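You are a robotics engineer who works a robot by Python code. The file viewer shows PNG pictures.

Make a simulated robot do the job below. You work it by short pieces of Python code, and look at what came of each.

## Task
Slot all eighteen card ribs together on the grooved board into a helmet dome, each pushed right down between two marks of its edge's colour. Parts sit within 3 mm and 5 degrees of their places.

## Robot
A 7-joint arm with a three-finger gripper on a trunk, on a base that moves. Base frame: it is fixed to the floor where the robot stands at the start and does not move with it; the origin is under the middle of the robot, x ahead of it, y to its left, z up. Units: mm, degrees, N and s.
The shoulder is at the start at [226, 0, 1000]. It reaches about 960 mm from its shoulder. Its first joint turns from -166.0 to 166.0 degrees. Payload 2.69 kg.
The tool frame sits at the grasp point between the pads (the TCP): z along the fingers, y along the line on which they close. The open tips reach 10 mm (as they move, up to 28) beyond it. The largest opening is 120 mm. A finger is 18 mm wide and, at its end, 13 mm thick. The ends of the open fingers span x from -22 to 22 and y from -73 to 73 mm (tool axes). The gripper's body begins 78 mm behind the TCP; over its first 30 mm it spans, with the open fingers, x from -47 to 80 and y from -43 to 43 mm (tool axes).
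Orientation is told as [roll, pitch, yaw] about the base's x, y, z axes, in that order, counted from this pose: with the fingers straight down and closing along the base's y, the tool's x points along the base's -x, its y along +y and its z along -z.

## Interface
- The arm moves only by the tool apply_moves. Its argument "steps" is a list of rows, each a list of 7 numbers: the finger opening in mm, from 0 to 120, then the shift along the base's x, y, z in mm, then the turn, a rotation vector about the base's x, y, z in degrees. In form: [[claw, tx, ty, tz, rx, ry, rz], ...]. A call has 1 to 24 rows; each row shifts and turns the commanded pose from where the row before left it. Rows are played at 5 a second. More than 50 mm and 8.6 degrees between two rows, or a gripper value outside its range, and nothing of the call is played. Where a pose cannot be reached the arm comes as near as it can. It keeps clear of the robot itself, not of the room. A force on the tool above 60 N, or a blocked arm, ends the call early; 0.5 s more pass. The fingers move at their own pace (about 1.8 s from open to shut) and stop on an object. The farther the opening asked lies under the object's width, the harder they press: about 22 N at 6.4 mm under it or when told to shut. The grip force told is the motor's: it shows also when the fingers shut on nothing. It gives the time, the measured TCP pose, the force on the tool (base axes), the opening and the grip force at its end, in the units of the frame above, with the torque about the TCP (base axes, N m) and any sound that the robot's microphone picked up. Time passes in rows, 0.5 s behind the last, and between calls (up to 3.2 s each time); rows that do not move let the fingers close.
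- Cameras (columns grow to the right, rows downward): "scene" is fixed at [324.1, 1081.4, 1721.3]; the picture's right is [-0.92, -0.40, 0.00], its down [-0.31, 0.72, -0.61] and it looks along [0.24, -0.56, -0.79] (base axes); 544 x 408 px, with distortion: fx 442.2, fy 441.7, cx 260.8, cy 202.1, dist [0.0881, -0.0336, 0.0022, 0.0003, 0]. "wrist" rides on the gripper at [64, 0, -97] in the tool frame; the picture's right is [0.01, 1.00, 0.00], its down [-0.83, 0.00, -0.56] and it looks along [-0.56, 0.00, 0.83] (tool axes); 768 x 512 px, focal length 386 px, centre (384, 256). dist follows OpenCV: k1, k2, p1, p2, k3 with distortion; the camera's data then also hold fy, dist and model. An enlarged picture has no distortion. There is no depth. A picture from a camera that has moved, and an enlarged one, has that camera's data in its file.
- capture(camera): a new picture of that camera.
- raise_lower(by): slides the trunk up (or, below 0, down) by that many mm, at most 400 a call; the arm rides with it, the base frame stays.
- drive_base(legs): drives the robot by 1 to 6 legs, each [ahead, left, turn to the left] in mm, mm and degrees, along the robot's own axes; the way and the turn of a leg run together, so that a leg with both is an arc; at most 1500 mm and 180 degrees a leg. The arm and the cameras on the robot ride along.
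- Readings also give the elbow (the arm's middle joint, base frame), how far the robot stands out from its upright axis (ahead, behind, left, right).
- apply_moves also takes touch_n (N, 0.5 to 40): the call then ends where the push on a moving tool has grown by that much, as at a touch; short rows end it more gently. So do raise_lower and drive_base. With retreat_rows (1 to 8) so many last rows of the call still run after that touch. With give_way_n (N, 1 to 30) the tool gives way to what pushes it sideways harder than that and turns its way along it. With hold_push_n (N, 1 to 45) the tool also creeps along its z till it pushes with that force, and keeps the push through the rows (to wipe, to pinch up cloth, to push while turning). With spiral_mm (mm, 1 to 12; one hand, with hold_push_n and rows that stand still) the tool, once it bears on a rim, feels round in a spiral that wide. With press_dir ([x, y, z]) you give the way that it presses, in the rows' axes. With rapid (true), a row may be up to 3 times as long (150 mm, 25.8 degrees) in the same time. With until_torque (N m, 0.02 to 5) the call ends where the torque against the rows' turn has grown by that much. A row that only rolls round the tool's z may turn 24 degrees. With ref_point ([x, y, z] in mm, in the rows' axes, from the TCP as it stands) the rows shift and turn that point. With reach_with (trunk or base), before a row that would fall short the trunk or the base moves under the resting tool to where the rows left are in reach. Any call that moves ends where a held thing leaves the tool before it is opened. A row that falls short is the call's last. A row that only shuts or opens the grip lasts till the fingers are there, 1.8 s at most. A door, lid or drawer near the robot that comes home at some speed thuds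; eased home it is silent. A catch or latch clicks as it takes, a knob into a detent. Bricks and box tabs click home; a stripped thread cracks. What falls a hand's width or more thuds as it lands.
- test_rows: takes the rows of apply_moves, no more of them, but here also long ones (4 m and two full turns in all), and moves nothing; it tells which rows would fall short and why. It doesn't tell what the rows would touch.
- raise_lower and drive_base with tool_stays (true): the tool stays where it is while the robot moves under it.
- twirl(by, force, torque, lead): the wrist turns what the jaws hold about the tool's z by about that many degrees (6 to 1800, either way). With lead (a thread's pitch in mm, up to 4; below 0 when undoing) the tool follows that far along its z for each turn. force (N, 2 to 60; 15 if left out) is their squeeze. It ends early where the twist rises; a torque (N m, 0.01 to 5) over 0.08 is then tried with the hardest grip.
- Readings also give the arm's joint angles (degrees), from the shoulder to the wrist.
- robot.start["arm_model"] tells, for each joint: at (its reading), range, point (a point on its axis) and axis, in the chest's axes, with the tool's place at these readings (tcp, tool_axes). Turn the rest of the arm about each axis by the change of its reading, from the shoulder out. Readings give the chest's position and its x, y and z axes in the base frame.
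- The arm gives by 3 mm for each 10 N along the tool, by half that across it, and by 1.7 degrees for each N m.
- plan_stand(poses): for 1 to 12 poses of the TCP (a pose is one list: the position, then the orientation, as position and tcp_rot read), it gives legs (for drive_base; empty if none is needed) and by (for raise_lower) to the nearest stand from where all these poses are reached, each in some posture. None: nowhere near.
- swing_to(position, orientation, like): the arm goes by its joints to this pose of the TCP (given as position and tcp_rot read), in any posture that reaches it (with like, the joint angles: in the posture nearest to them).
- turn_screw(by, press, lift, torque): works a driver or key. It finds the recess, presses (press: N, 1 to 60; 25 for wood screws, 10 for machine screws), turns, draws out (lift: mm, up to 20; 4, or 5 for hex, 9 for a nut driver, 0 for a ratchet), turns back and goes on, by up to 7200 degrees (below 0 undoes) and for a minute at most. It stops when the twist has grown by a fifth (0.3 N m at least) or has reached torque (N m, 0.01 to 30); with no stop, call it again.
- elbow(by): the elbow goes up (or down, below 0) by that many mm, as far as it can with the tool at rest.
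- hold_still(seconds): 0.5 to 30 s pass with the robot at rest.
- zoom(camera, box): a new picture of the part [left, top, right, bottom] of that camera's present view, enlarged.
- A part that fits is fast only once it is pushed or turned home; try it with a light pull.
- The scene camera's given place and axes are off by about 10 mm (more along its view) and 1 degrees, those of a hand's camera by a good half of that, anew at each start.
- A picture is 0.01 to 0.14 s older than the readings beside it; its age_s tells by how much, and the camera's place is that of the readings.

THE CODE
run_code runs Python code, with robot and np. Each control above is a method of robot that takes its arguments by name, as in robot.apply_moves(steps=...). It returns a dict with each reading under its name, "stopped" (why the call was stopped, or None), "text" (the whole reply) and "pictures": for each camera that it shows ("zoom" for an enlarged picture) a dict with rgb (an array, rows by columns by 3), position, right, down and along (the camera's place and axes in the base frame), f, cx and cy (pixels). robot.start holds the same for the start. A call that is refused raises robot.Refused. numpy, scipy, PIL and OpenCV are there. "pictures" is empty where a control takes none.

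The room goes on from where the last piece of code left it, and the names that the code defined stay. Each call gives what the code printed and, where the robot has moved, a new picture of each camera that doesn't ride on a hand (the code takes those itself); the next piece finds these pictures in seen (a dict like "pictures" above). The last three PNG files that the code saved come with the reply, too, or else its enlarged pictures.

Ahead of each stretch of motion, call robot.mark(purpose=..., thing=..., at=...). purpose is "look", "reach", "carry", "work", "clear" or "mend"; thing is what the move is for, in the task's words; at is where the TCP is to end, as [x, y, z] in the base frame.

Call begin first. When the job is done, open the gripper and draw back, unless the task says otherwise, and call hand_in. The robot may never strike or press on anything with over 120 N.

Request:
begin()

```text
The code runs in /workdir/runs/start0.
time_s: 0.0
position: [483.4, -182.9, 1070.7]
tcp_rot: [0.1, 0.0, 0.0]
ft_force: [0.4, 0.5, 0.1]
torque: [0.0, 0.0, -0.02]
gripper_width: 119.9
grasp_force: 0.0
joint angles: [99.8, 110.0, -49.7, 116.3, -51.3, 113.2, -147.8]
elbow: [196.3, -331.2, 1144.4]
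trunk travel left (down, up): [-577.0, 37.0]
robot x, y, heading: [0.0, -2.1, -0.2]
stands out: [534.0, 306.0, 306.0, 407.0]
chest position: [125.2, -0.3, 999.6]
chest axes: [[1.0, 0.0, 0.0], [0.0, 1.0, 0.0], [0.0, 0.0, 1.0]]
at 0 s; pictures: scene
```

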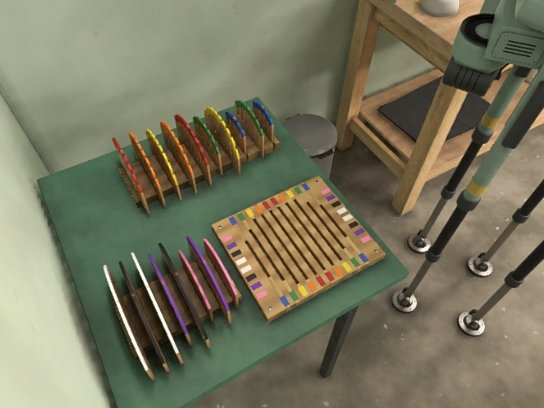

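```python
print(robot.start.keys())
for k,v in robot.start.items():
    if k!='pictures': print(k, v)
p=robot.start['pictures']
for k,v in p.items():
    print(k,{a:b for a,b in v.items() if a!='rgb'})
from PIL import Image
z=robot.zoom(camera='scene',box=[200,160,400,330])
print({a:b for a,b in z['pictures']['zoom'].items() if a!='rgb'})
z=robot.zoom(camera='scene',box=[95,85,295,225])
z=robot.zoom(camera='scene',box=[85,225,265,390])
```

```text
dict_keys(['stopped', 'text', 'time_s', 'position', 'tcp_rot', 'ft_force', 'torque', 'gripper_width', 'grasp_force', 'joint angles', 'elbow', 'trunk travel left (down, up)', 'robot x, y, heading', 'stands out', 'chest position', 'chest axes', 'pictures', 'arm_model'])
stopped None
text time_s: 0.0
position: [483.4, -182.9, 1070.7]
tcp_rot: [0.1, 0.0, 0.0]
ft_force: [0.4, 0.5, 0.1]
torque: [0.0, 0.0, -0.02]
gripper_width: 119.9
grasp_force: 0.0
joint angles: [99.8, 110.0, -49.7, 116.3, -51.3, 113.2, -147.8]
elbow: [196.3, -331.2, 1144.4]
trunk travel left (down, up): [-577.0, 37.0]
robot x, y, heading: [0.0, -2.1, -0.2]
stands out: [534.0, 306.0, 306.0, 407.0]
chest position: [125.2, -0.3, 999.6]
chest axes: [[1.0, 0.0, 0.0], [0.0, 1.0, 0.0], [0.0, 0.0, 1.0]]
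time_s 0.0
position [483.4, -182.9, 1070.7]
tcp_rot [0.1, 0.0, 0.0]
ft_force [0.4, 0.5, 0.1]
torque [0.0, 0.0, -0.02]
gripper_width 119.9
grasp_force 0.0
joint angles [99.8, 110.0, -49.7, 116.3, -51.3, 113.2, -147.8]
elbow [196.3, -331.2, 1144.4]
trunk travel left (down, up) [-577.0, 37.0]
robot x, y, heading [0.0, -2.1, -0.2]
stands out [534.0, 306.0, 306.0, 407.0]
chest position [125.2, -0.3, 999.6]
chest axes [[1.0, 0.0, 0.0], [0.0, 1.0, 0.0], [0.0, 0.0, 1.0]]
arm_model {'at': [99.76, 109.96, -49.68, 116.29, -51.25, 113.19, -147.85], 'range': [[-164.0, 164.0], [-66.0, 124.0], [-147.0, 147.0], [2.0, 147.0], [-164.0, 164.0], [-115.0, 115.0], [-172.0, 172.0]], 'point': [[100.0, 0.0, 100.0], [100.0, 0.0, 0.0], [82.8, -100.0, 36.9], [70.5, -330.3, 144.4], [167.4, -301.8, 210.1], [357.8, -182.0, 306.5], [357.8, -182.0, 236.5]], 'axis': [[0.0, 0.0, -1.0], [-0.9855, 0.1695, 0.0], [-0.1593, -0.9263, 0.3414], [-0.5936, 0.3662, 0.7166], [0.7778, 0.4897, 0.394], [-0.5327, 0.8463, -0.0004], [0.0004, -0.0002, -1.0]], 'slides': [False, False, False, False, False, False, False], 'tcp': [357.9, -182.0, 71.1], 'tool_axes': [[-1.0, -0.0006, -0.0004], [-0.0006, 1.0, -0.0002], [0.0004, -0.0002, -1.0]]}
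scene {'position': array([ 324.1, 1081.4, 1721.3]), 'right': array([-0.9174, -0.398 ,  0.    ]), 'down': array([-0.3142,  0.7242, -0.6139]), 'along': array([ 0.2443, -0.5631, -0.7894]), 'f': 442.2, 'cx': 260.8, 'cy': 202.1, 'fy': 441.7, 'dist': array([ 0.0881, -0.0336,  0.0022,  0.0003,  0.    ]), 'model': 'radial', 'age_s': 0.063}
wrist {'position': array([ 419.8, -183.7, 1167.1]), 'right': array([-5.9e-03,  1.0e+00, -5.0e-04]), 'down': array([0.8311, 0.0051, 0.5561]), 'along': array([ 0.5561,  0.0028, -0.8311]), 'f': 385.8, 'cx': 384.0, 'cy': 256.0, 'age_s': 0.038}
{'position': array([ 324.1, 1081.4, 1721.3]), 'right': array([-0.9174, -0.398 ,  0.    ]), 'down': array([-0.3142,  0.7242, -0.6139]), 'along': array([ 0.2443, -0.5631, -0.7894]), 'f': 1072.1, 'cx': 178.1, 'cy': 102.0, 'age_s': 0.063}
at 0 s; pictures: 002_zoom.png, 003_zoom.png, 004_zoom.png
```

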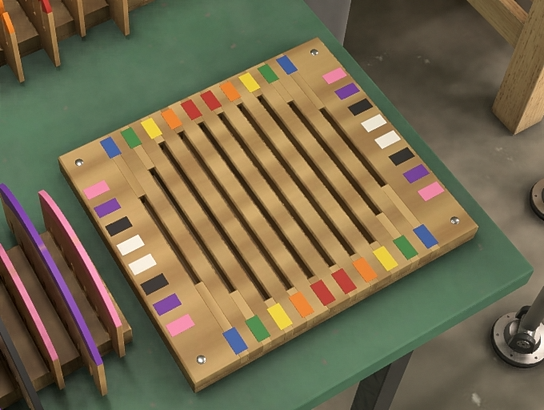

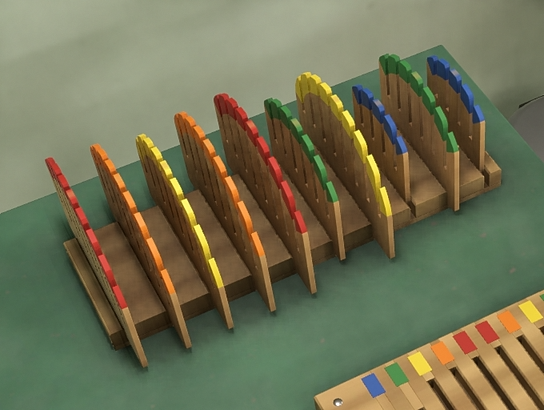

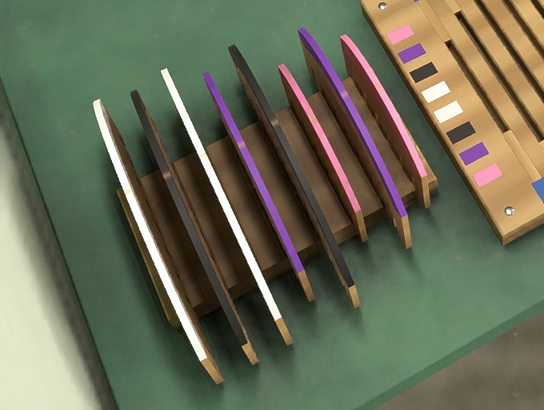

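```python
import cv2
def save(name,rgb,s=1):
    im=Image.fromarray(np.asarray(rgb).astype(np.uint8))
    if s!=1: im=im.resize((int(im.width*s),int(im.height*s)),Image.LANCZOS)
    im.save(name)
w=robot.capture(camera='wrist'); save('w0.png',w['pictures']['wrist']['rgb'])
z=robot.zoom(camera='scene',box=[195,90,290,180]); save('a.png',z['pictures']['zoom']['rgb'],2)
z=robot.zoom(camera='scene',box=[105,105,220,220]); save('b.png',z['pictures']['zoom']['rgb'],2)
print(z['pictures']['zoom']['rgb'].shape)
```

```text
(410, 544, 3)
at 0 s; pictures: w0.png, a.png, b.png
```

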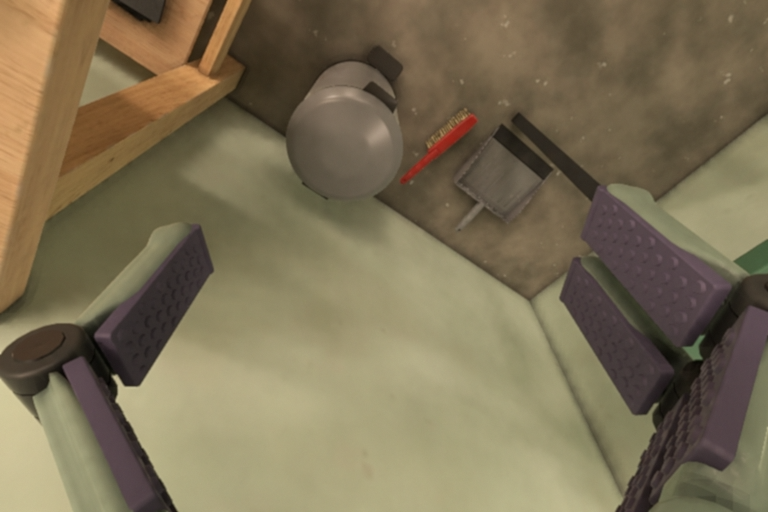

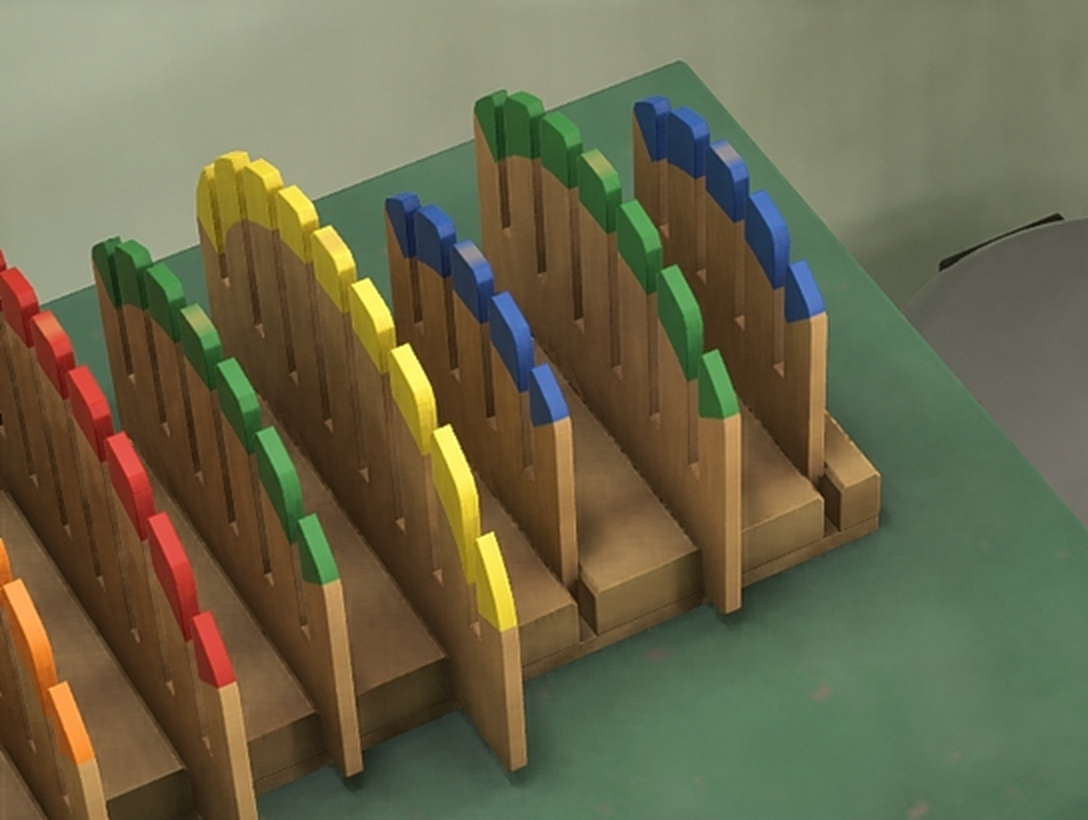

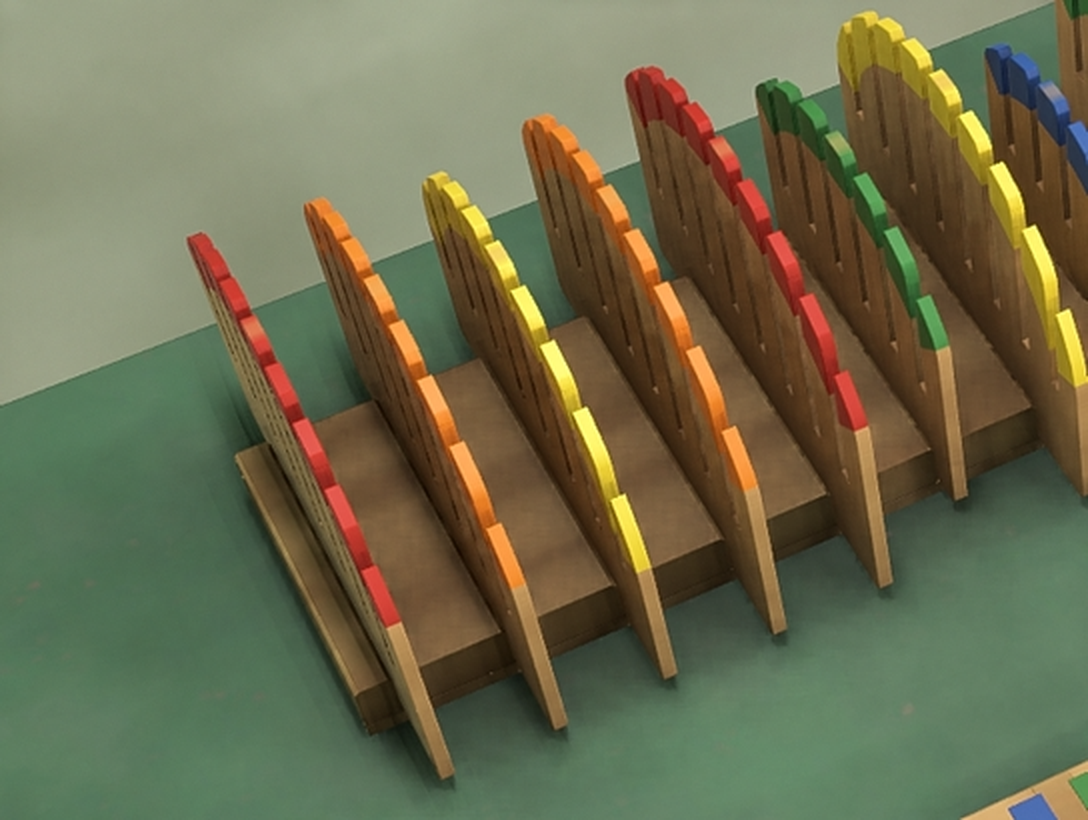

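```python
Z={}
def zoom(name,box,cam='scene',s=2):
    z=robot.zoom(camera=cam,box=box)['pictures']['zoom']; Z[name]=z; save(name+'.png',z['rgb'],s); print(name,z['f'],z['cx'],z['cy'],z['rgb'].shape); return z
zoom('leg',[280,250,440,390]); zoom('board',[205,170,392,325]); zoom('rack2',[95,228,250,385])
```

```text
leg 1314.3 -18.5 -140.0 (410, 544, 3)
board 1175.6 172.9 85.3 (410, 544, 3)
rack2 1171.2 503.0 -67.6 (410, 544, 3)
at 0 s; pictures: leg.png, board.png, rack2.png
```

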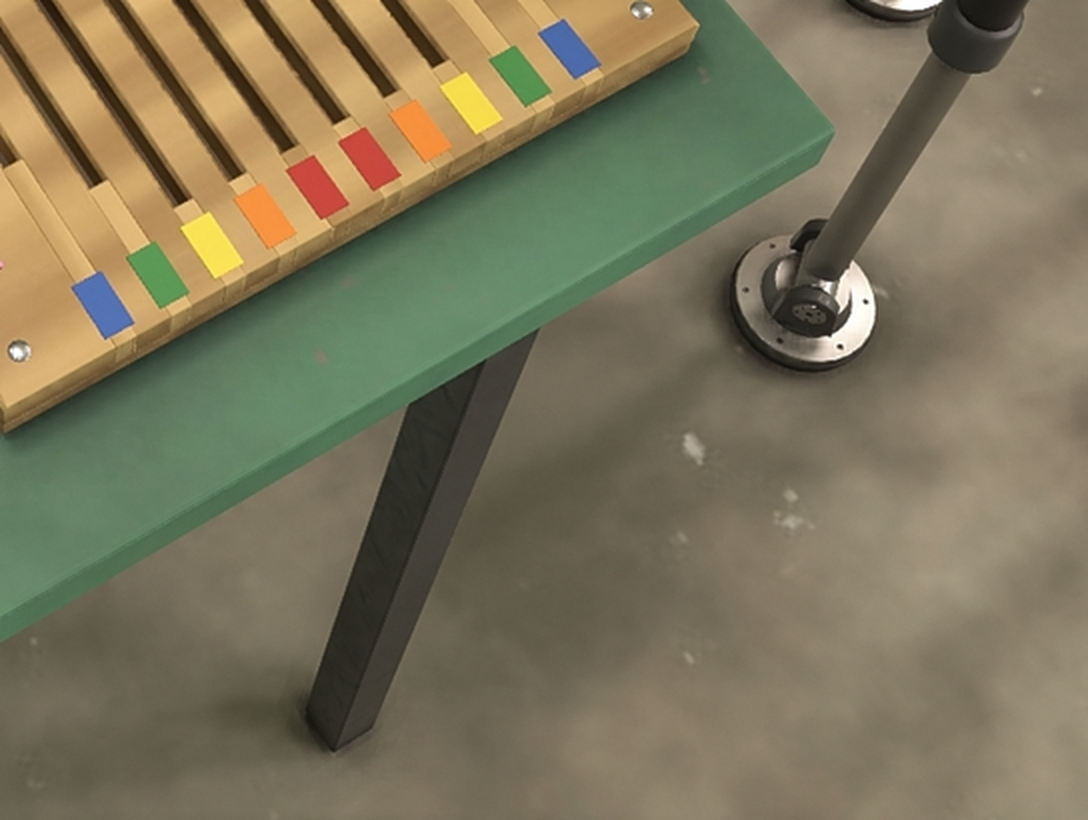

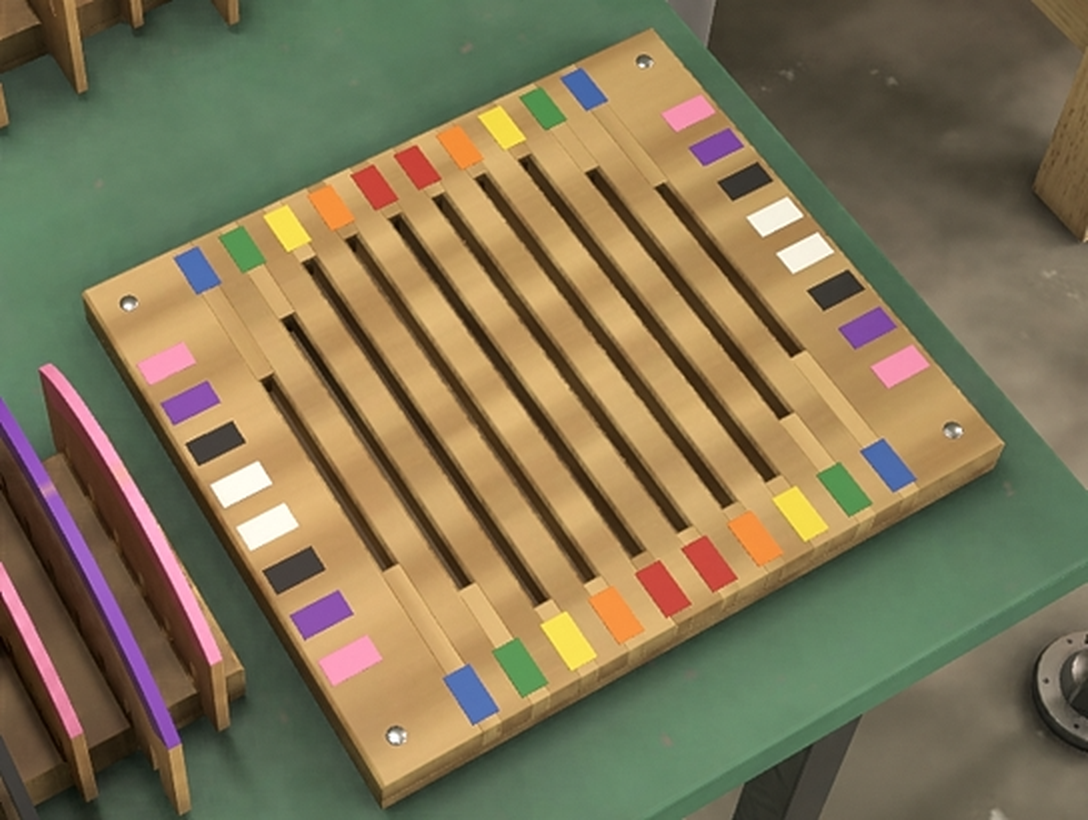

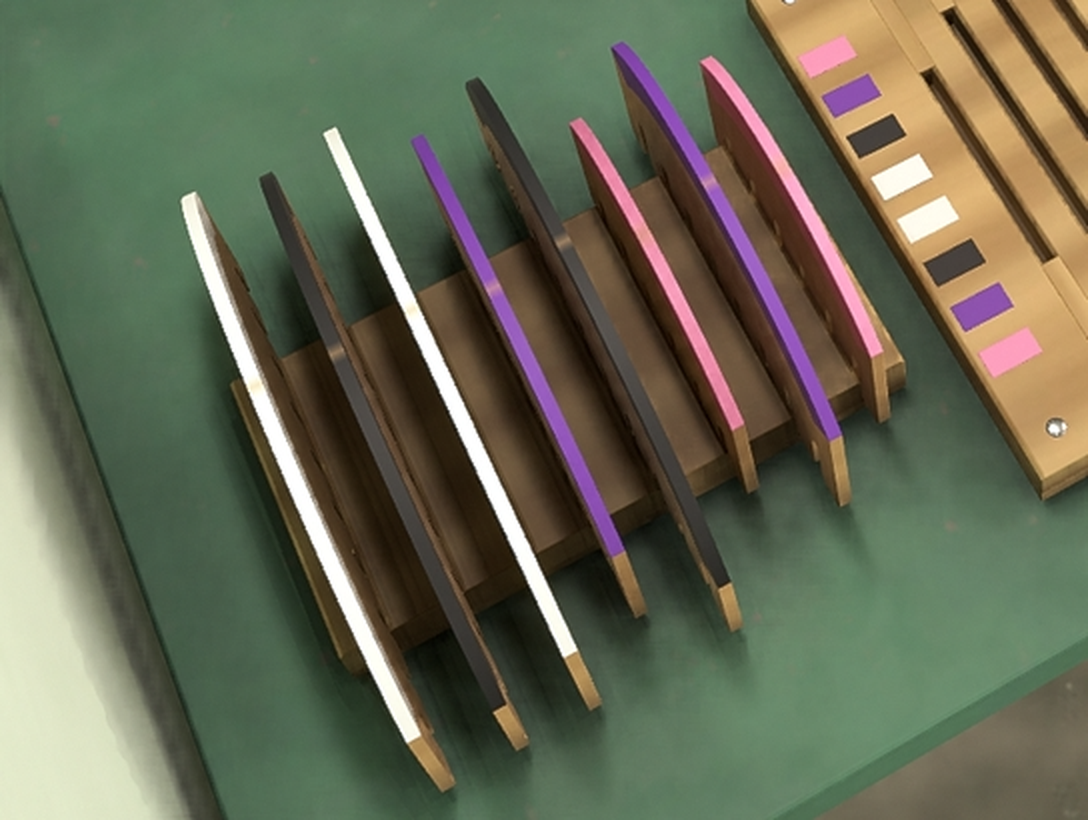

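```python
def ray(c,u,v,s=1):
    if s!=1: u=(u+0.5)/s-0.5; v=(v+0.5)/s-0.5
    d=np.array(c['along'])+np.array(c['right'])*(u-c['cx'])/c['f']+np.array(c['down'])*(v-c['cy'])/c['f']
    return np.array(c['position'],float),d/np.linalg.norm(d)
def atz(c,u,v,z,s=1):
    o,d=ray(c,u,v,s); return o+d*(z-o[2])/d[2]
def proj(c,P):
    P=np.atleast_2d(P)-np.array(c['position']); z=P@np.array(c['along'])
    return np.stack([c['cx']+c['f']*(P@np.array(c['right']))/z,c['cy']+c['f']*(P@np.array(c['down']))/z],-1)
np.set_printoptions(precision=1,suppress=True,linewidth=160)
for uv in [(335,750),(307,722),(375,728)]: print('foot',atz(Z['leg'],*uv,0,2))
for z in [600,650,700,750,800]:
    print(z,'corner',atz(Z['leg'],833,130,z,2))
    B=[atz(Z['board'],*uv,z+20,2) for uv in [(83,292),(652,29),(1003,443),(384,790)]]
    print(np.array(B).tolist().__repr__()[:0],np.array(B)[:,:2].ravel(),[round(np.linalg.norm(B[i]-B[i-1]),1) for i in range(4)])
```

```text
foot [310.  520.3   0. ]
foot [332.  510.8   0. ]
foot [290.9 497.1   0. ]
600 corner [187.1 344.1 600. ]
 [768.  435.8 534.9 117.2 262.3 325.5 494.2 642.7] [np.float64(343.2), np.float64(394.7), np.float64(343.1), np.float64(392.9)]
650 corner [193.2 377.  650. ]
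 [747.8 465.1 525.3 161.  265.1 359.9 486.5 662.6] [np.float64(327.6), np.float64(376.8), np.float64(327.5), np.float64(375.0)]
700 corner [199.3 409.9 700. ]
 [727.7 494.4 515.8 204.8 267.9 394.2 478.8 682.5] [np.float64(312.0), np.float64(358.8), np.float64(311.9), np.float64(357.2)]
750 corner [205.5 442.7 750. ]
 [707.5 523.7 506.2 248.6 270.7 428.5 471.  702.4] [np.float64(296.4), np.float64(340.9), np.float64(296.3), np.float64(339.4)]
800 corner [211.6 475.6 800. ]
 [687.4 553.  496.6 292.3 273.5 462.8 463.3 722.3] [np.float64(280.8), np.float64(323.0), np.float64(280.8), np.float64(321.5)]
at 0 s; pictures: none, as the robot has not moved
```

```python
zoom('wt',[600,200,768,400],cam='wrist',s=1); zoom('all',[0,60,440,408],s=2); zoom('rob',[360,0,544,360],s=2)
```

```text
wt 987.7 -215.0 143.4 (512, 768, 3)
all 527.8 318.2 168.5 (410, 544, 3)
rob 511.0 222.7 229.8 (410, 544, 3)
at 0 s; pictures: wt.png, all.png, rob.png
```

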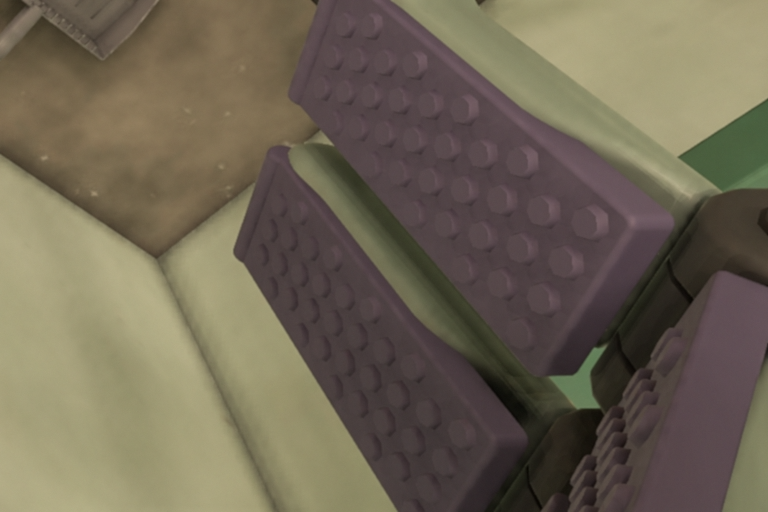

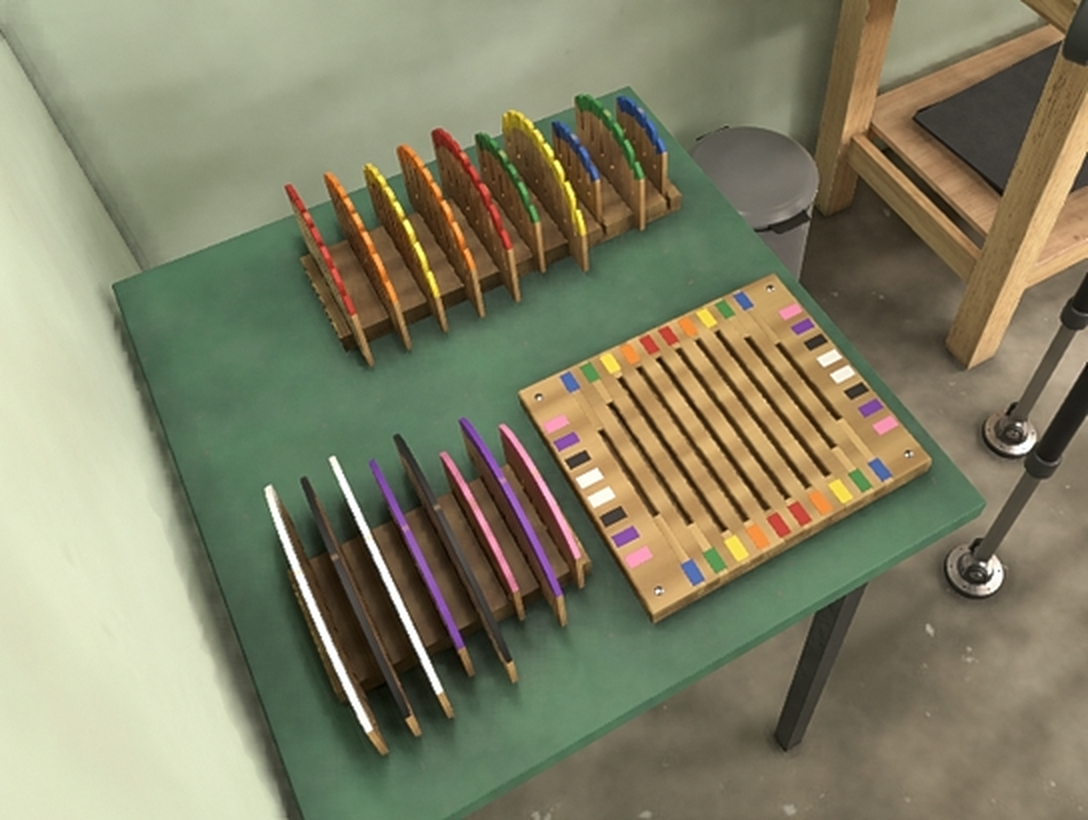

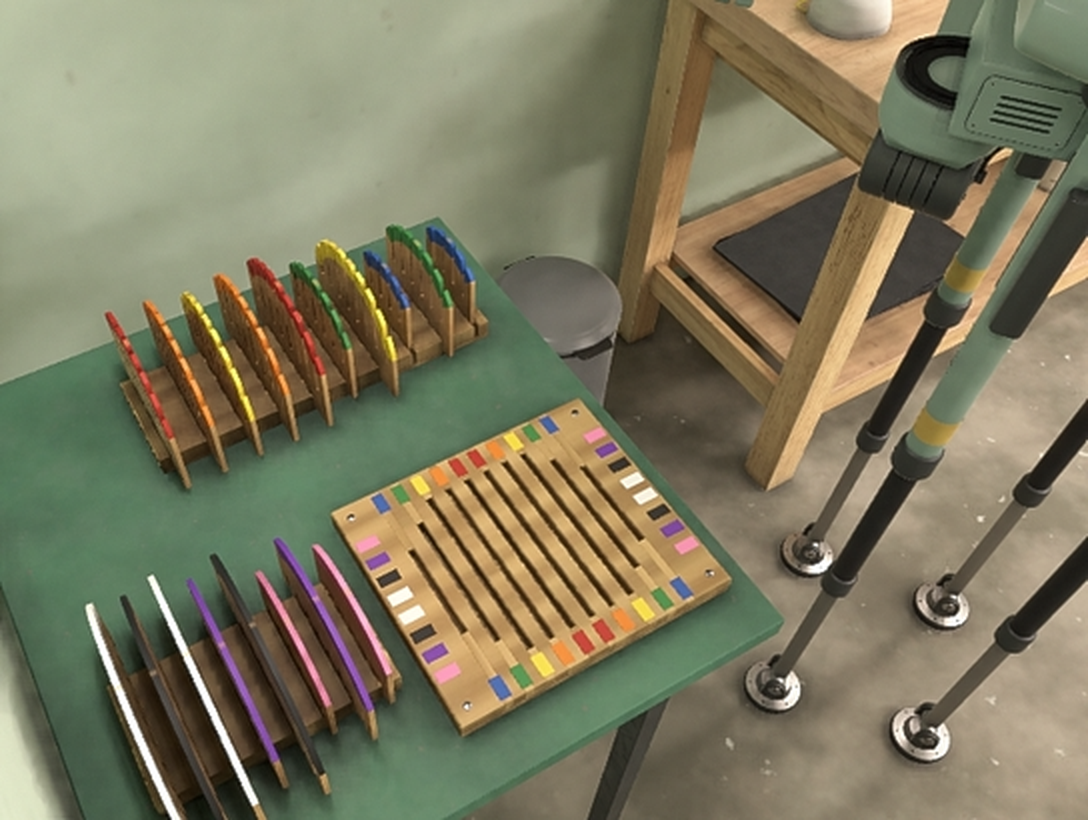

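```python
def plane(c,a,b,s=1):
    o,d1=ray(c,*a,s);_,d2=ray(c,*b,s); n=np.cross(d1,d2); return n/np.linalg.norm(n),o
n,o=plane(Z['all'],(631,87),(983,501),2)
for uv in [(681,157),(767,100),(722,188),(767,163)]:
    o2,d=ray(Z['wt'],*uv); t=(o-o2)@n/(d@n); print(uv,o2+t*d)
w0=robot.start['pictures']['wrist']
print('leg foot wrist',atz(w0,517,118,0))
for z in (740,780):
  print('z',z)
  for nm,uv in dict(c1=(631,87),c2=(983,501),c3=(113,285),r1a=(680,207),r1b=(343,350),r2a=(591,570),r2b=(350,705)).items(): print(nm,atz(Z['all'],*uv,z,2))
for nm,uv in dict(f1=(808,553),f2=(774,686),f3=(941,602),f4=(921,735),bench=(768,488),bench2=(630,342)).items(): print(nm,atz(Z['rob'],*uv,0,2))
```

```text
(681, 157) [642.1 176.2 841.3]
(767, 100) [615.6 196.3 840.8]
(722, 188) [646.7 183.6 855.9]
(767, 163) [634.3 193.7 856.5]
leg foot wrist [710.7 208.    0. ]
z 740
c1 [818.  -35.6 740. ]
c2 [207.4 436.3 740. ]
c3 [1249.   562.1  740. ]
r1a [662.  161.5 740. ]
r1b [935.1 534.9 740. ]
r2a [552.3 671.4 740. ]
r2b [700. 883. 740.]
z 780
c1 [797.9   9.9 780. ]
c2 [212.2 462.6 780. ]
c3 [1211.3  583.3  780. ]
r1a [648.2 199.  780. ]
r1b [910.1 557.1 780. ]
r2a [543.  688.1 780. ]
r2b [684.7 891.1 780. ]
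f1 [ 101.5 -218.5    0. ]
f2 [101.4  93.8   0. ]
f3 [-155.6 -208.4    0. ]
f4 [-156.8   83.6    0. ]
bench [ 210.1 -346.5    0. ]
bench2 [ 600.5 -640.     0. ]
at 0 s; pictures: none, as the robot has not moved
```

```python
zt=853
for nm,uv in dict(c1=(631,87),c2=(983,501),c3=(113,285),r1a=(680,207),r1b=(343,350),r2a=(591,570),r2b=(350,705)).items(): print(nm,atz(Z['all'],*uv,zt,2))
B=np.array([atz(Z['board'],*uv,zt+18,2) for uv in [(83,292),(652,29),(1003,443),(384,790)]]); print(B,B.mean(0),[round(np.linalg.norm(B[i]-B[i-1]),1) for i in range(4)])
u=(B[0]-B[1]+B[3]-B[2]); u/=np.linalg.norm(u); print(np.degrees(np.arctan2(u[1],u[0])))
v=np.array([-u[1],u[0],0]); C=B.mean(0)
def tb(P): P=np.array(P)-C; return np.array([P@u,P@v,P[2]+C[2]])
for nm,uv in dict(c1=(631,87),c2=(983,501),c3=(113,285),r1a=(680,207),r1b=(343,350),r2a=(591,570),r2b=(350,705)).items(): print(nm,tb(atz(Z['all'],*uv,zt,2)))
print('robot',tb([0,0,0]))
print('marks'); 
for uv in [(197,269),(242,248),(287,228),(331,207),(374,187),(417,167),(460,147),(502,127),(543,108),(585,89)]: print(tb(atz(Z['board'],*uv,zt+18,2)))
for uv in [(165,363),(190,402),(215,442),(241,484),(267,526),(294,570),(322,614),(351,659)]: print(tb(atz(Z['board'],*uv,zt+18,2)))
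print('rack1 rib feet')
for uv in [(371,365),(408,349),(444,333),(482,316),(517,301),(543,272),(586,270),(643,229)]: print(tb(atz(Z['all'],*uv,zt+4,2)))
print('rack2 rib feet')
for uv in [(448,790),(521,749),(596,709),(642,616),(737,630),(751,491),(846,504),(884,421)]: print(tb(atz(Z['rack2'],*uv,zt+4,2)))
```

```text
c1 [761.1  93.  853. ]
c2 [220.9 510.6 853. ]
c3 [1142.5  621.9  853. ]
r1a [623.1 267.4 853. ]
r1b [864.7 597.8 853. ]
r2a [526.  718.6 853. ]
r2b [656.7 905.9 853. ]
[[666.8 582.9 871. ]
 [486.9 337.  871. ]
 [276.4 497.8 871. ]
 [455.4 742.7 871. ]] [471.4 540.1 871. ] [np.float64(264.9), np.float64(304.7), np.float64(264.9), np.float64(303.3)]
53.81742833643427
c1 [-189.8 -497.8  853. ]
c2 [-171.7  184.8  853. ]
c3 [ 462.2 -493.4  853. ]
r1a [-130.5 -283.4  853. ]
r1b [ 278.8 -283.4  853. ]
r2a [176.4  61.3 853. ]
r2b [404.6  66.3 853. ]
robot [-714.2   61.6    0. ]
marks
[ 100.7 -118.   871. ]
[  78. -118.  871.]
[  55.1 -117.6  871. ]
[  32.1 -117.8  871. ]
[   9.5 -117.7  871. ]
[ -13.4 -117.7  871. ]
[ -36.7 -117.7  871. ]
[ -59.8 -117.9  871. ]
[ -82.6 -117.8  871. ]
[-106.  -117.5  871. ]
[136.1 -81.2 871. ]
[136.1 -58.2 871. ]
[136.3 -35.4 871. ]
[136.7 -12.1 871. ]
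[137.   10.6 871. ]
[137.4  33.7 871. ]
[137.5  56.5 871. ]
[137.4  79.3 871. ]
rack1 rib feet
[ 261.4 -247.5  857. ]
[ 221.  -247.5  857. ]
[ 180.5 -248.   857. ]
[ 136.6 -248.7  857. ]
[  95.6 -248.6  857. ]
[  52.8 -271.2  857. ]
[  11. -250.  857.]
[ -74.  -271.6  857. ]
rack2 rib feet
[394.3 119.1 857. ]
[366.1 118.9 857. ]
[336.8 119.5 857. ]
[307.8  96.6 857. ]
[279.5 119.4 857. ]
[250.6  73.3 857. ]
[221.4  96.5 857. ]
[192.4  73.8 857. ]
at 0 s; pictures: none, as the robot has not moved
```

```python
zoom('g1',[255,265,325,318]); zoom('r2a',[175,275,250,350]); zoom('r2b',[110,310,200,385])
```

```text
g1 3450.2 45.2 -489.1 (410, 544, 3)
r2a 2451.3 537.9 -402.0 (410, 544, 3)
r2b 2459.4 851.5 -591.1 (410, 544, 3)
at 0 s; pictures: g1.png, r2a.png, r2b.png
```

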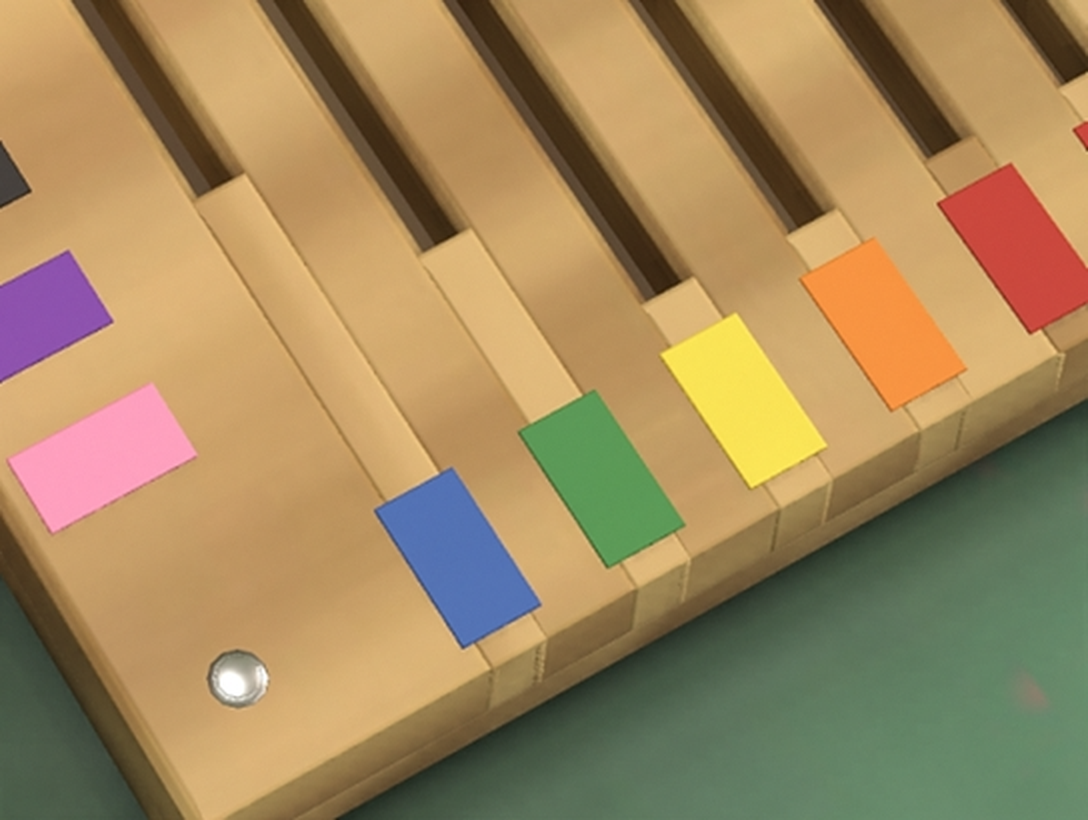

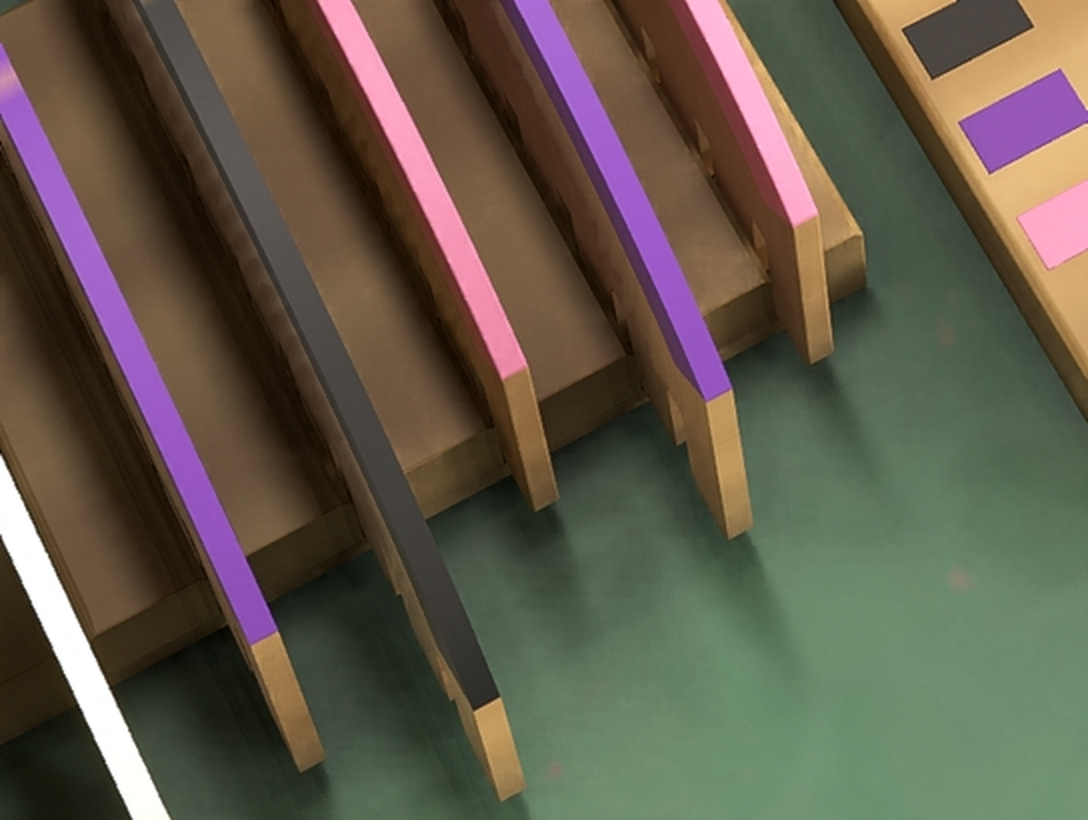

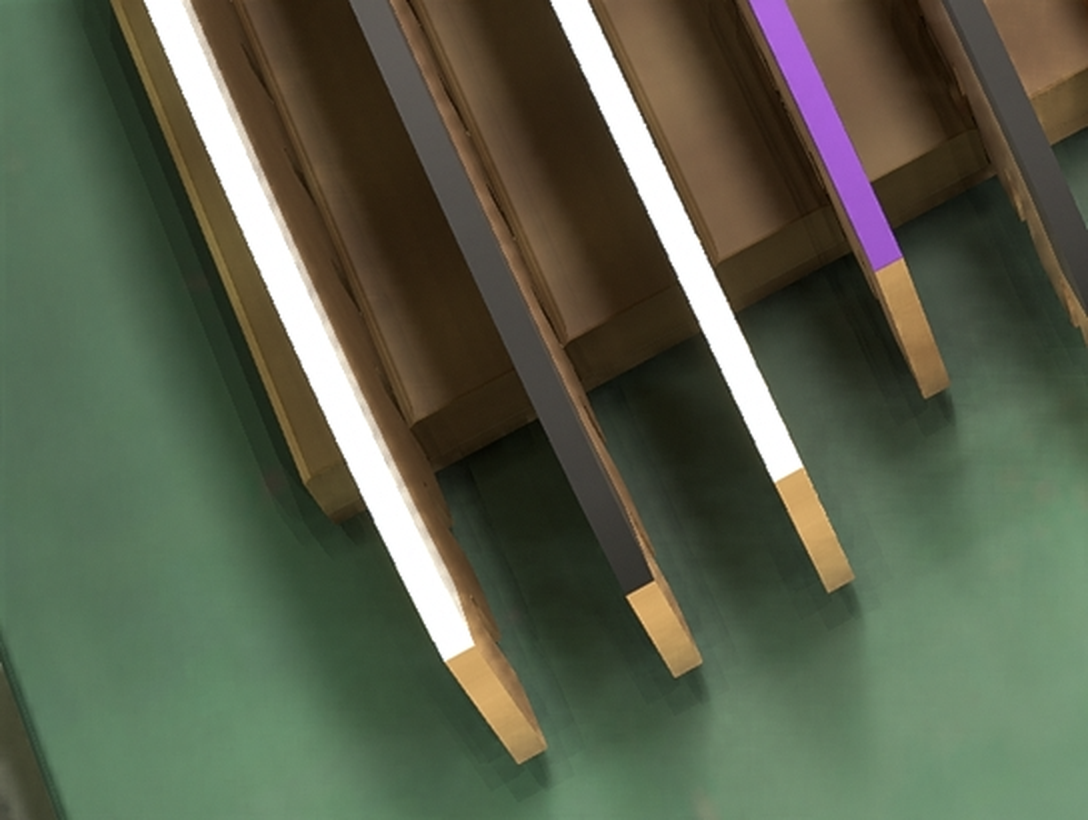

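```python
from scipy.spatial.transform import Rotation as Rot
from scipy.optimize import least_squares
AM=robot.start['arm_model']
R0=np.diag([-1.,1,-1])
def Rtool(rpy): return Rot.from_euler('xyz',rpy,degrees=True).as_matrix()@R0
def fk(q,full=False):
    R=np.eye(3);t=np.zeros(3);pts=[]
    for i in range(7):
        a=np.array(AM['axis'][i]);a=a/np.linalg.norm(a);p=np.array(AM['point'][i])
        pts.append(R@p+t)
        Ri=Rot.from_rotvec(a*np.radians(q[i]-AM['at'][i])).as_matrix()
        t=R@(p-Ri@p)+t;R=R@Ri
    T=R@np.array(AM['tcp'])+t; Rt=R@np.array(AM['tool_axes']).T
    return (T,Rt,pts) if full else (T,Rt)
rng=np.array(AM['range'])
def ik(P,R,q0,wm=0.02):
    mid=rng.mean(1);half=(rng[:,1]-rng[:,0])/2
    def f(q):
        T,Rt=fk(q); return np.r_[T-P,Rot.from_matrix(Rt@R.T).as_rotvec()*300,((q-mid)/half)**5*1.0,(q-q0)*0.002]
    r=least_squares(f,np.clip(q0,rng[:,0]+.1,rng[:,1]-.1),bounds=(rng[:,0],rng[:,1])); return r.x,np.linalg.norm(r.fun[:6])
q0=np.array(AM['at'])
def check(su,sv,hd=0,zc=1000):
    Rh=Rot.from_euler('z',hd,degrees=True).as_matrix()
    q=q0
    for nm,pu,pv,pz,yaw in [('b0',0,0,1100,-90),('bnear',-104,0,950,-90),('bnearUp',-104,0,1080,-90),('bfar',104,0,950,-90),('r1near',-116,-345,950,-90),('r1far',262,-345,980,-90),('r1farUp',262,-345,1100,-90),('r2near',192,0,950,-90),('r2far',394,0,970,-90),('r2farUp',394,0,1100,-90),('u0',0,-80,970,0),('u1',0,80,970,0),('u0',0,-80,970,180),('u1',0,80,970,180)]:
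        P=Rh.T@np.array([pu-su,pv-sv,pz-zc])-[125.2,0,0]
        q,e=ik(P,Rtool([0,0,yaw-hd]),q); print(nm,q,round(e,1),'elbow',Rh@(fk(q,True)[2][3]+[125.2,0,0])+[su,sv,zc])
check(-510,-120)
```

```text
b0 [ 46.8 117.8 -49.6 113.  -45.9 110.2  -5.1] 0.0 elbow [ -54.4 -325.8 1188.1]
bnear [ 47.1 106.6 -51.9 144.7 -49.4  96.2  15.7] 0.0 elbow [ -33.9 -349.3 1123.6]
bnearUp [ 46.3 115.5 -38.5 127.3 -36.1 107.6  12.4] 0.0 elbow [ -52.6 -331.2 1179.7]
bfar [ 44.5 107.9 -71.9 114.8 -66.   98.  -15.1] 0.0 elbow [ -19.3 -333.8 1120.9]
r1near [126.8 105.9 -59.9 135.7 -57.1  98.1 -74.4] 0.0 elbow [-464.7 -411.6 1116. ]
r1far [ 59.9 110.7 -84.4  70.3 -72.  101.9 -76.7] 0.0 elbow [ -86.4 -392.7 1130.8]
r1farUp [ 51.9 119.8 -83.1  51.2 -69.5 113.1 -84.6] 0.0 elbow [ -65.8 -342.5 1182.6]
r2near [ 38.  108.3 -78.2  98.  -70.   98.5 -26.6] 0.0 elbow [   3.8 -301.9 1120.1]
r2far [  2.  108.9 -99.6  23.4 -73.6 103.6 -68.2] 0.0 elbow [  58.6  -97.3 1111.2]
r2farUp [  -4.3  114.3  -66.3   11.2 -108.9  114.4  -74.2] 35.1 elbow [  34.1  -63.7 1161.1]
u0 [  65.5  108.1  -58.4  132.7  -55.    98.9 -104.8] 0.0 elbow [-117.8 -413.5 1129.7]
u1 [ 32.5 108.9 -64.8 123.3 -60.1  99.2 -82.5] 0.0 elbow [  15.4 -273.6 1130.8]
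u0 [  -8.    91.8    0.   147.     0.   115.  -172. ] 253.2 elbow [  70.4  -70.1 1046.7]
u1 [  -6.7   94.3  -42.6  147.   -47.6  115.  -172. ] 258.7 elbow [  66.9  -54.4 1053. ]
at 0 s; pictures: none, as the robot has not moved
```

```python
for uv in [(230,100),(375,197),(530,298),(660,203),(767,116)]: print(tb(atz(w0,*uv,0)))
def check(su,sv,L,hd=0,zc=1000):
    Rh=Rot.from_euler('z',hd,degrees=True).as_matrix()
    q=q0
    for nm,pu,pv,pz,yaw in L:
        P=Rh.T@np.array([pu-su,pv-sv,pz-zc])-[125.2,0,0]
        q,e=ik(P,Rtool([0,0,yaw-hd]),q); print(nm,q,round(e,1),'elbow',Rh@(fk(q,True)[2][3]+[125.2,0,0])+[su,sv,zc])
L1=[('b0',0,0,1110,-90),('bnear',-104,0,945,-90),('bnearUp',-104,0,1080,-90),('bfar',104,0,950,-90),('r1near',-116,-345,950,-90),('r1far',262,-345,980,-90),('r1farUp',221,-345,1110,-90)]
check(-560,-65,L1,zc=1030)
poses=[list(C*[1,1,0]+u*a+v*b+[0,0,z])+[0,0,53.8+y] for _,a,b,z,y in L1]
print(robot.plan_stand(poses=[[float(x) for x in p] for p in poses])['text'])
```

```text
[-825.  -844.1    0. ]
[-313.8 -843.     0. ]
[ 428.  -831.9    0. ]
[ 462.  -295.3    0. ]
[457.   50.2   0. ]
b0 [ 55.6 116.5 -54.7 111.3 -50.4 108.7 -18.9] 0.0 elbow [-134.1 -306.9 1209. ]
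bnear [ 62.6 104.6 -60.4 145.1 -57.5  93.8  -2.5] 0.0 elbow [-149.3 -356.2 1137.7]
bnearUp [ 62.1 113.4 -44.1 129.2 -41.4 105.   -6.1] 0.0 elbow [-163.2 -336.4 1196.5]
bfar [ 49.5 106.1 -77.4 110.2 -70.5  95.8 -26.6] 0.0 elbow [ -85.6 -304.2 1137.2]
r1near [119.  105.2 -70.9 126.4 -66.4  95.7 -78.8] 0.0 elbow [-472.3 -382.4 1135.7]
r1far [ 50.5 108.5 -92.8  48.8 -74.1 100.1 -90.8] 0.0 elbow [ -90.3 -306.4 1142.9]
r1farUp [ 50.3 118.4 -88.6  41.8 -71.  111.6 -94.5] 0.0 elbow [-105.8 -285.8 1202.1]
legs: [[225.0, 150.0, 0.0], [0.0, 0.0, 15.0]]
by: 0.0
at 0 s; pictures: scene
```

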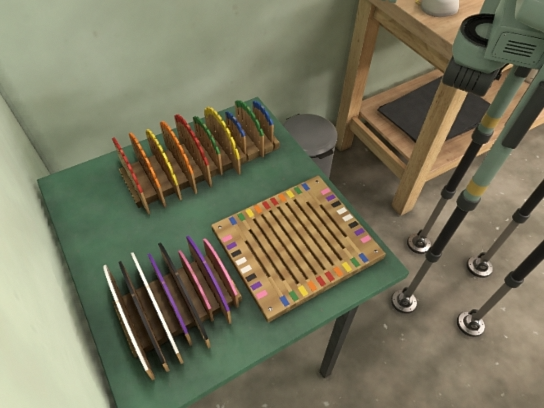

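```python
print(atz(w0,238,85,0),atz(Z['rob'],622,335,0,2),atz(Z['rob'],640,342,0,2))
zoom('bench',[350,0,520,130])
# bench top edge in wrist picture vs scene
for z in (800,850,900,950): print(z,atz(w0,103,0,z),atz(w0,25,292,z), atz(Z['rob'],690,0,z,2),atz(Z['rob'],870,140,z,2))
```

```text
[ 625.6 -593.1    0. ] [ 624.6 -654.5    0. ] [ 579.  -649.3    0. ]
bench 1409.6 -270.2 634.6 (410, 544, 3)
800 [ 422.5 -406.7  800. ] [ 721.1 -620.8  800. ] [ 623.3 -686.   800. ] [ 265.5 -392.2  800. ]
850 [ 422.2 -376.4  850. ] [ 680.1 -561.3  850. ] [ 607.1 -590.1  850. ] [ 268.7 -312.2  850. ]
900 [ 421.8 -346.   900. ] [ 639.  -501.7  900. ] [ 590.9 -494.2  900. ] [ 271.9 -232.3  900. ]
950 [ 421.4 -315.6  950. ] [ 598.  -442.2  950. ] [ 574.6 -398.3  950. ] [ 275.  -152.3  950. ]
at 0 s; pictures: bench.png
```

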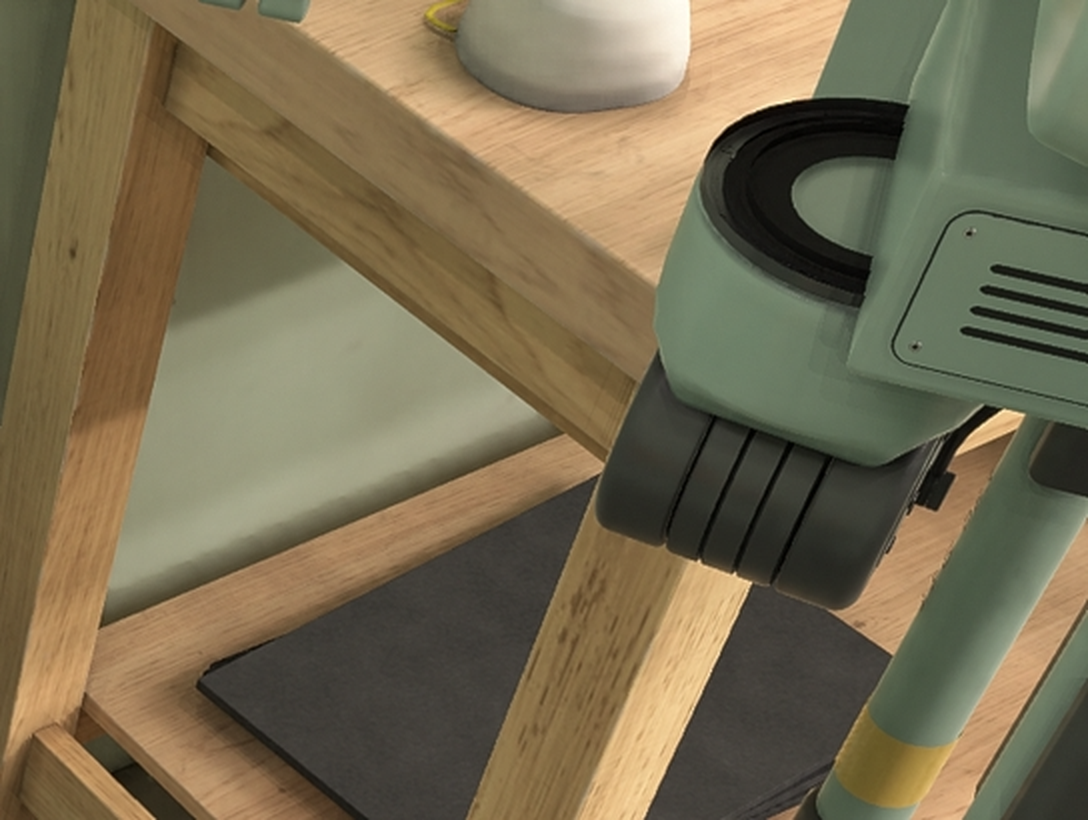

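```python
robot.mark(purpose='reach',thing='stand at the table, facing the grooved board',at=[617,338,1100])
r=robot.raise_lower(by=30)
r=robot.drive_base(legs=[[198,-33,54]]); print(r['text'])
VIEWS=[]
def cap(name,s=1):
    w=robot.capture(camera='wrist'); p=w['pictures']['wrist']; Z[name]=p; save(name+'.png',p['rgb'],s); return w
w=cap('wA'); print(w['text']); print({a:b for a,b in Z['wA'].items() if a!='rgb'})
```

```text
time_s: 6.9
position: [585.7, -21.3, 1099.3]
tcp_rot: [0.1, 0.0, 18.2]
ft_force: [0.3, -0.4, -0.7]
torque: [-0.02, 0.02, -0.02]
gripper_width: 119.9
grasp_force: 0.2
joint angles: [99.8, 110.1, -49.6, 116.2, -51.1, 113.2, -147.9]
elbow: [358.7, -253.3, 1173.4]
trunk travel left (down, up): [-605.0, 8.0]
robot x, y, heading: [73.0, -1.0, 18.2]
stands out: [534.0, 306.0, 306.0, 406.0]
chest position: [189.2, 39.7, 1028.7]
chest axes: [[0.9501, 0.3119, 0.0], [-0.3119, 0.9501, 0.0], [0.0, 0.0, 1.0]]
stops so far: 1
stopped in leg 1: the robot was blocked (the scanner: something stands in the base's way); the commanded pose is now the measured one
taken
{'position': array([ 524. ,  -43.4, 1197. ]), 'right': array([-0.3,  0.9,  0. ]), 'down': array([0.8, 0.3, 0.6]), 'along': array([ 0.5,  0.2, -0.8]), 'f': 385.8, 'cx': 384.0, 'cy': 256.0, 'age_s': 0.03}
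at 7 s; pictures: scene, wA.png
```

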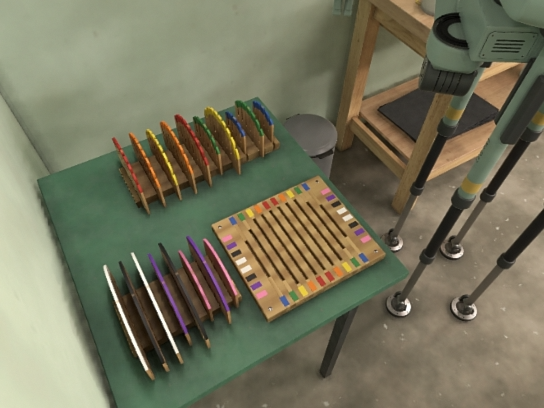

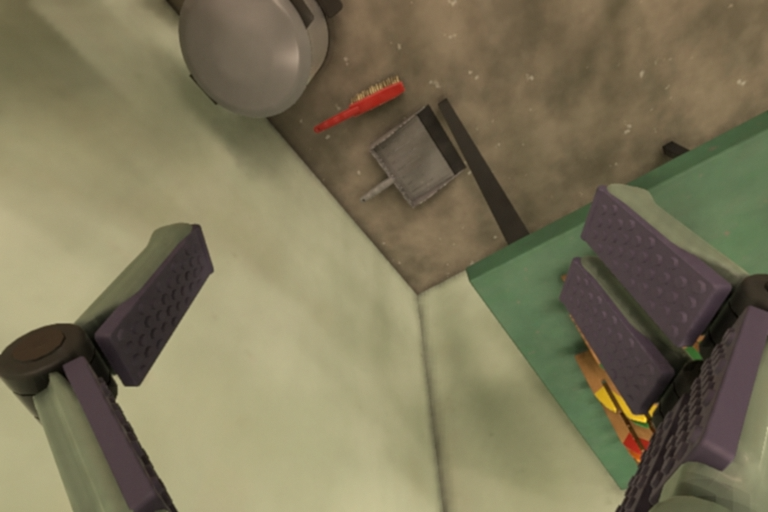

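```python
zoom('wAc',[440,200,620,320],cam='wrist',s=1)
def tri(rays):
    A=np.zeros((3,3));b=np.zeros(3)
    for o,d in rays:
        M=np.eye(3)-np.outer(d,d);A+=M;b+=M@o
    P=np.linalg.solve(A,b); return P,[round(float(np.linalg.norm(np.cross(P-o,d))),1) for o,d in rays]
print(tri([ray(Z['wA'],471,278),ray(Z['all'],631,87,2)]))
print(atz(Z['wA'],444,101,0))
zoom('feet',[370,190,500,330])
```

```text
wAc 1646.2 -238.9 238.9 (512, 768, 3)
(array([739.2, 122.6, 873. ]), [10.6, 10.6])
[706.5 203.7   0. ]
feet 1308.9 -233.8 35.7 (410, 544, 3)
at 7 s; pictures: wAc.png, feet.png
```

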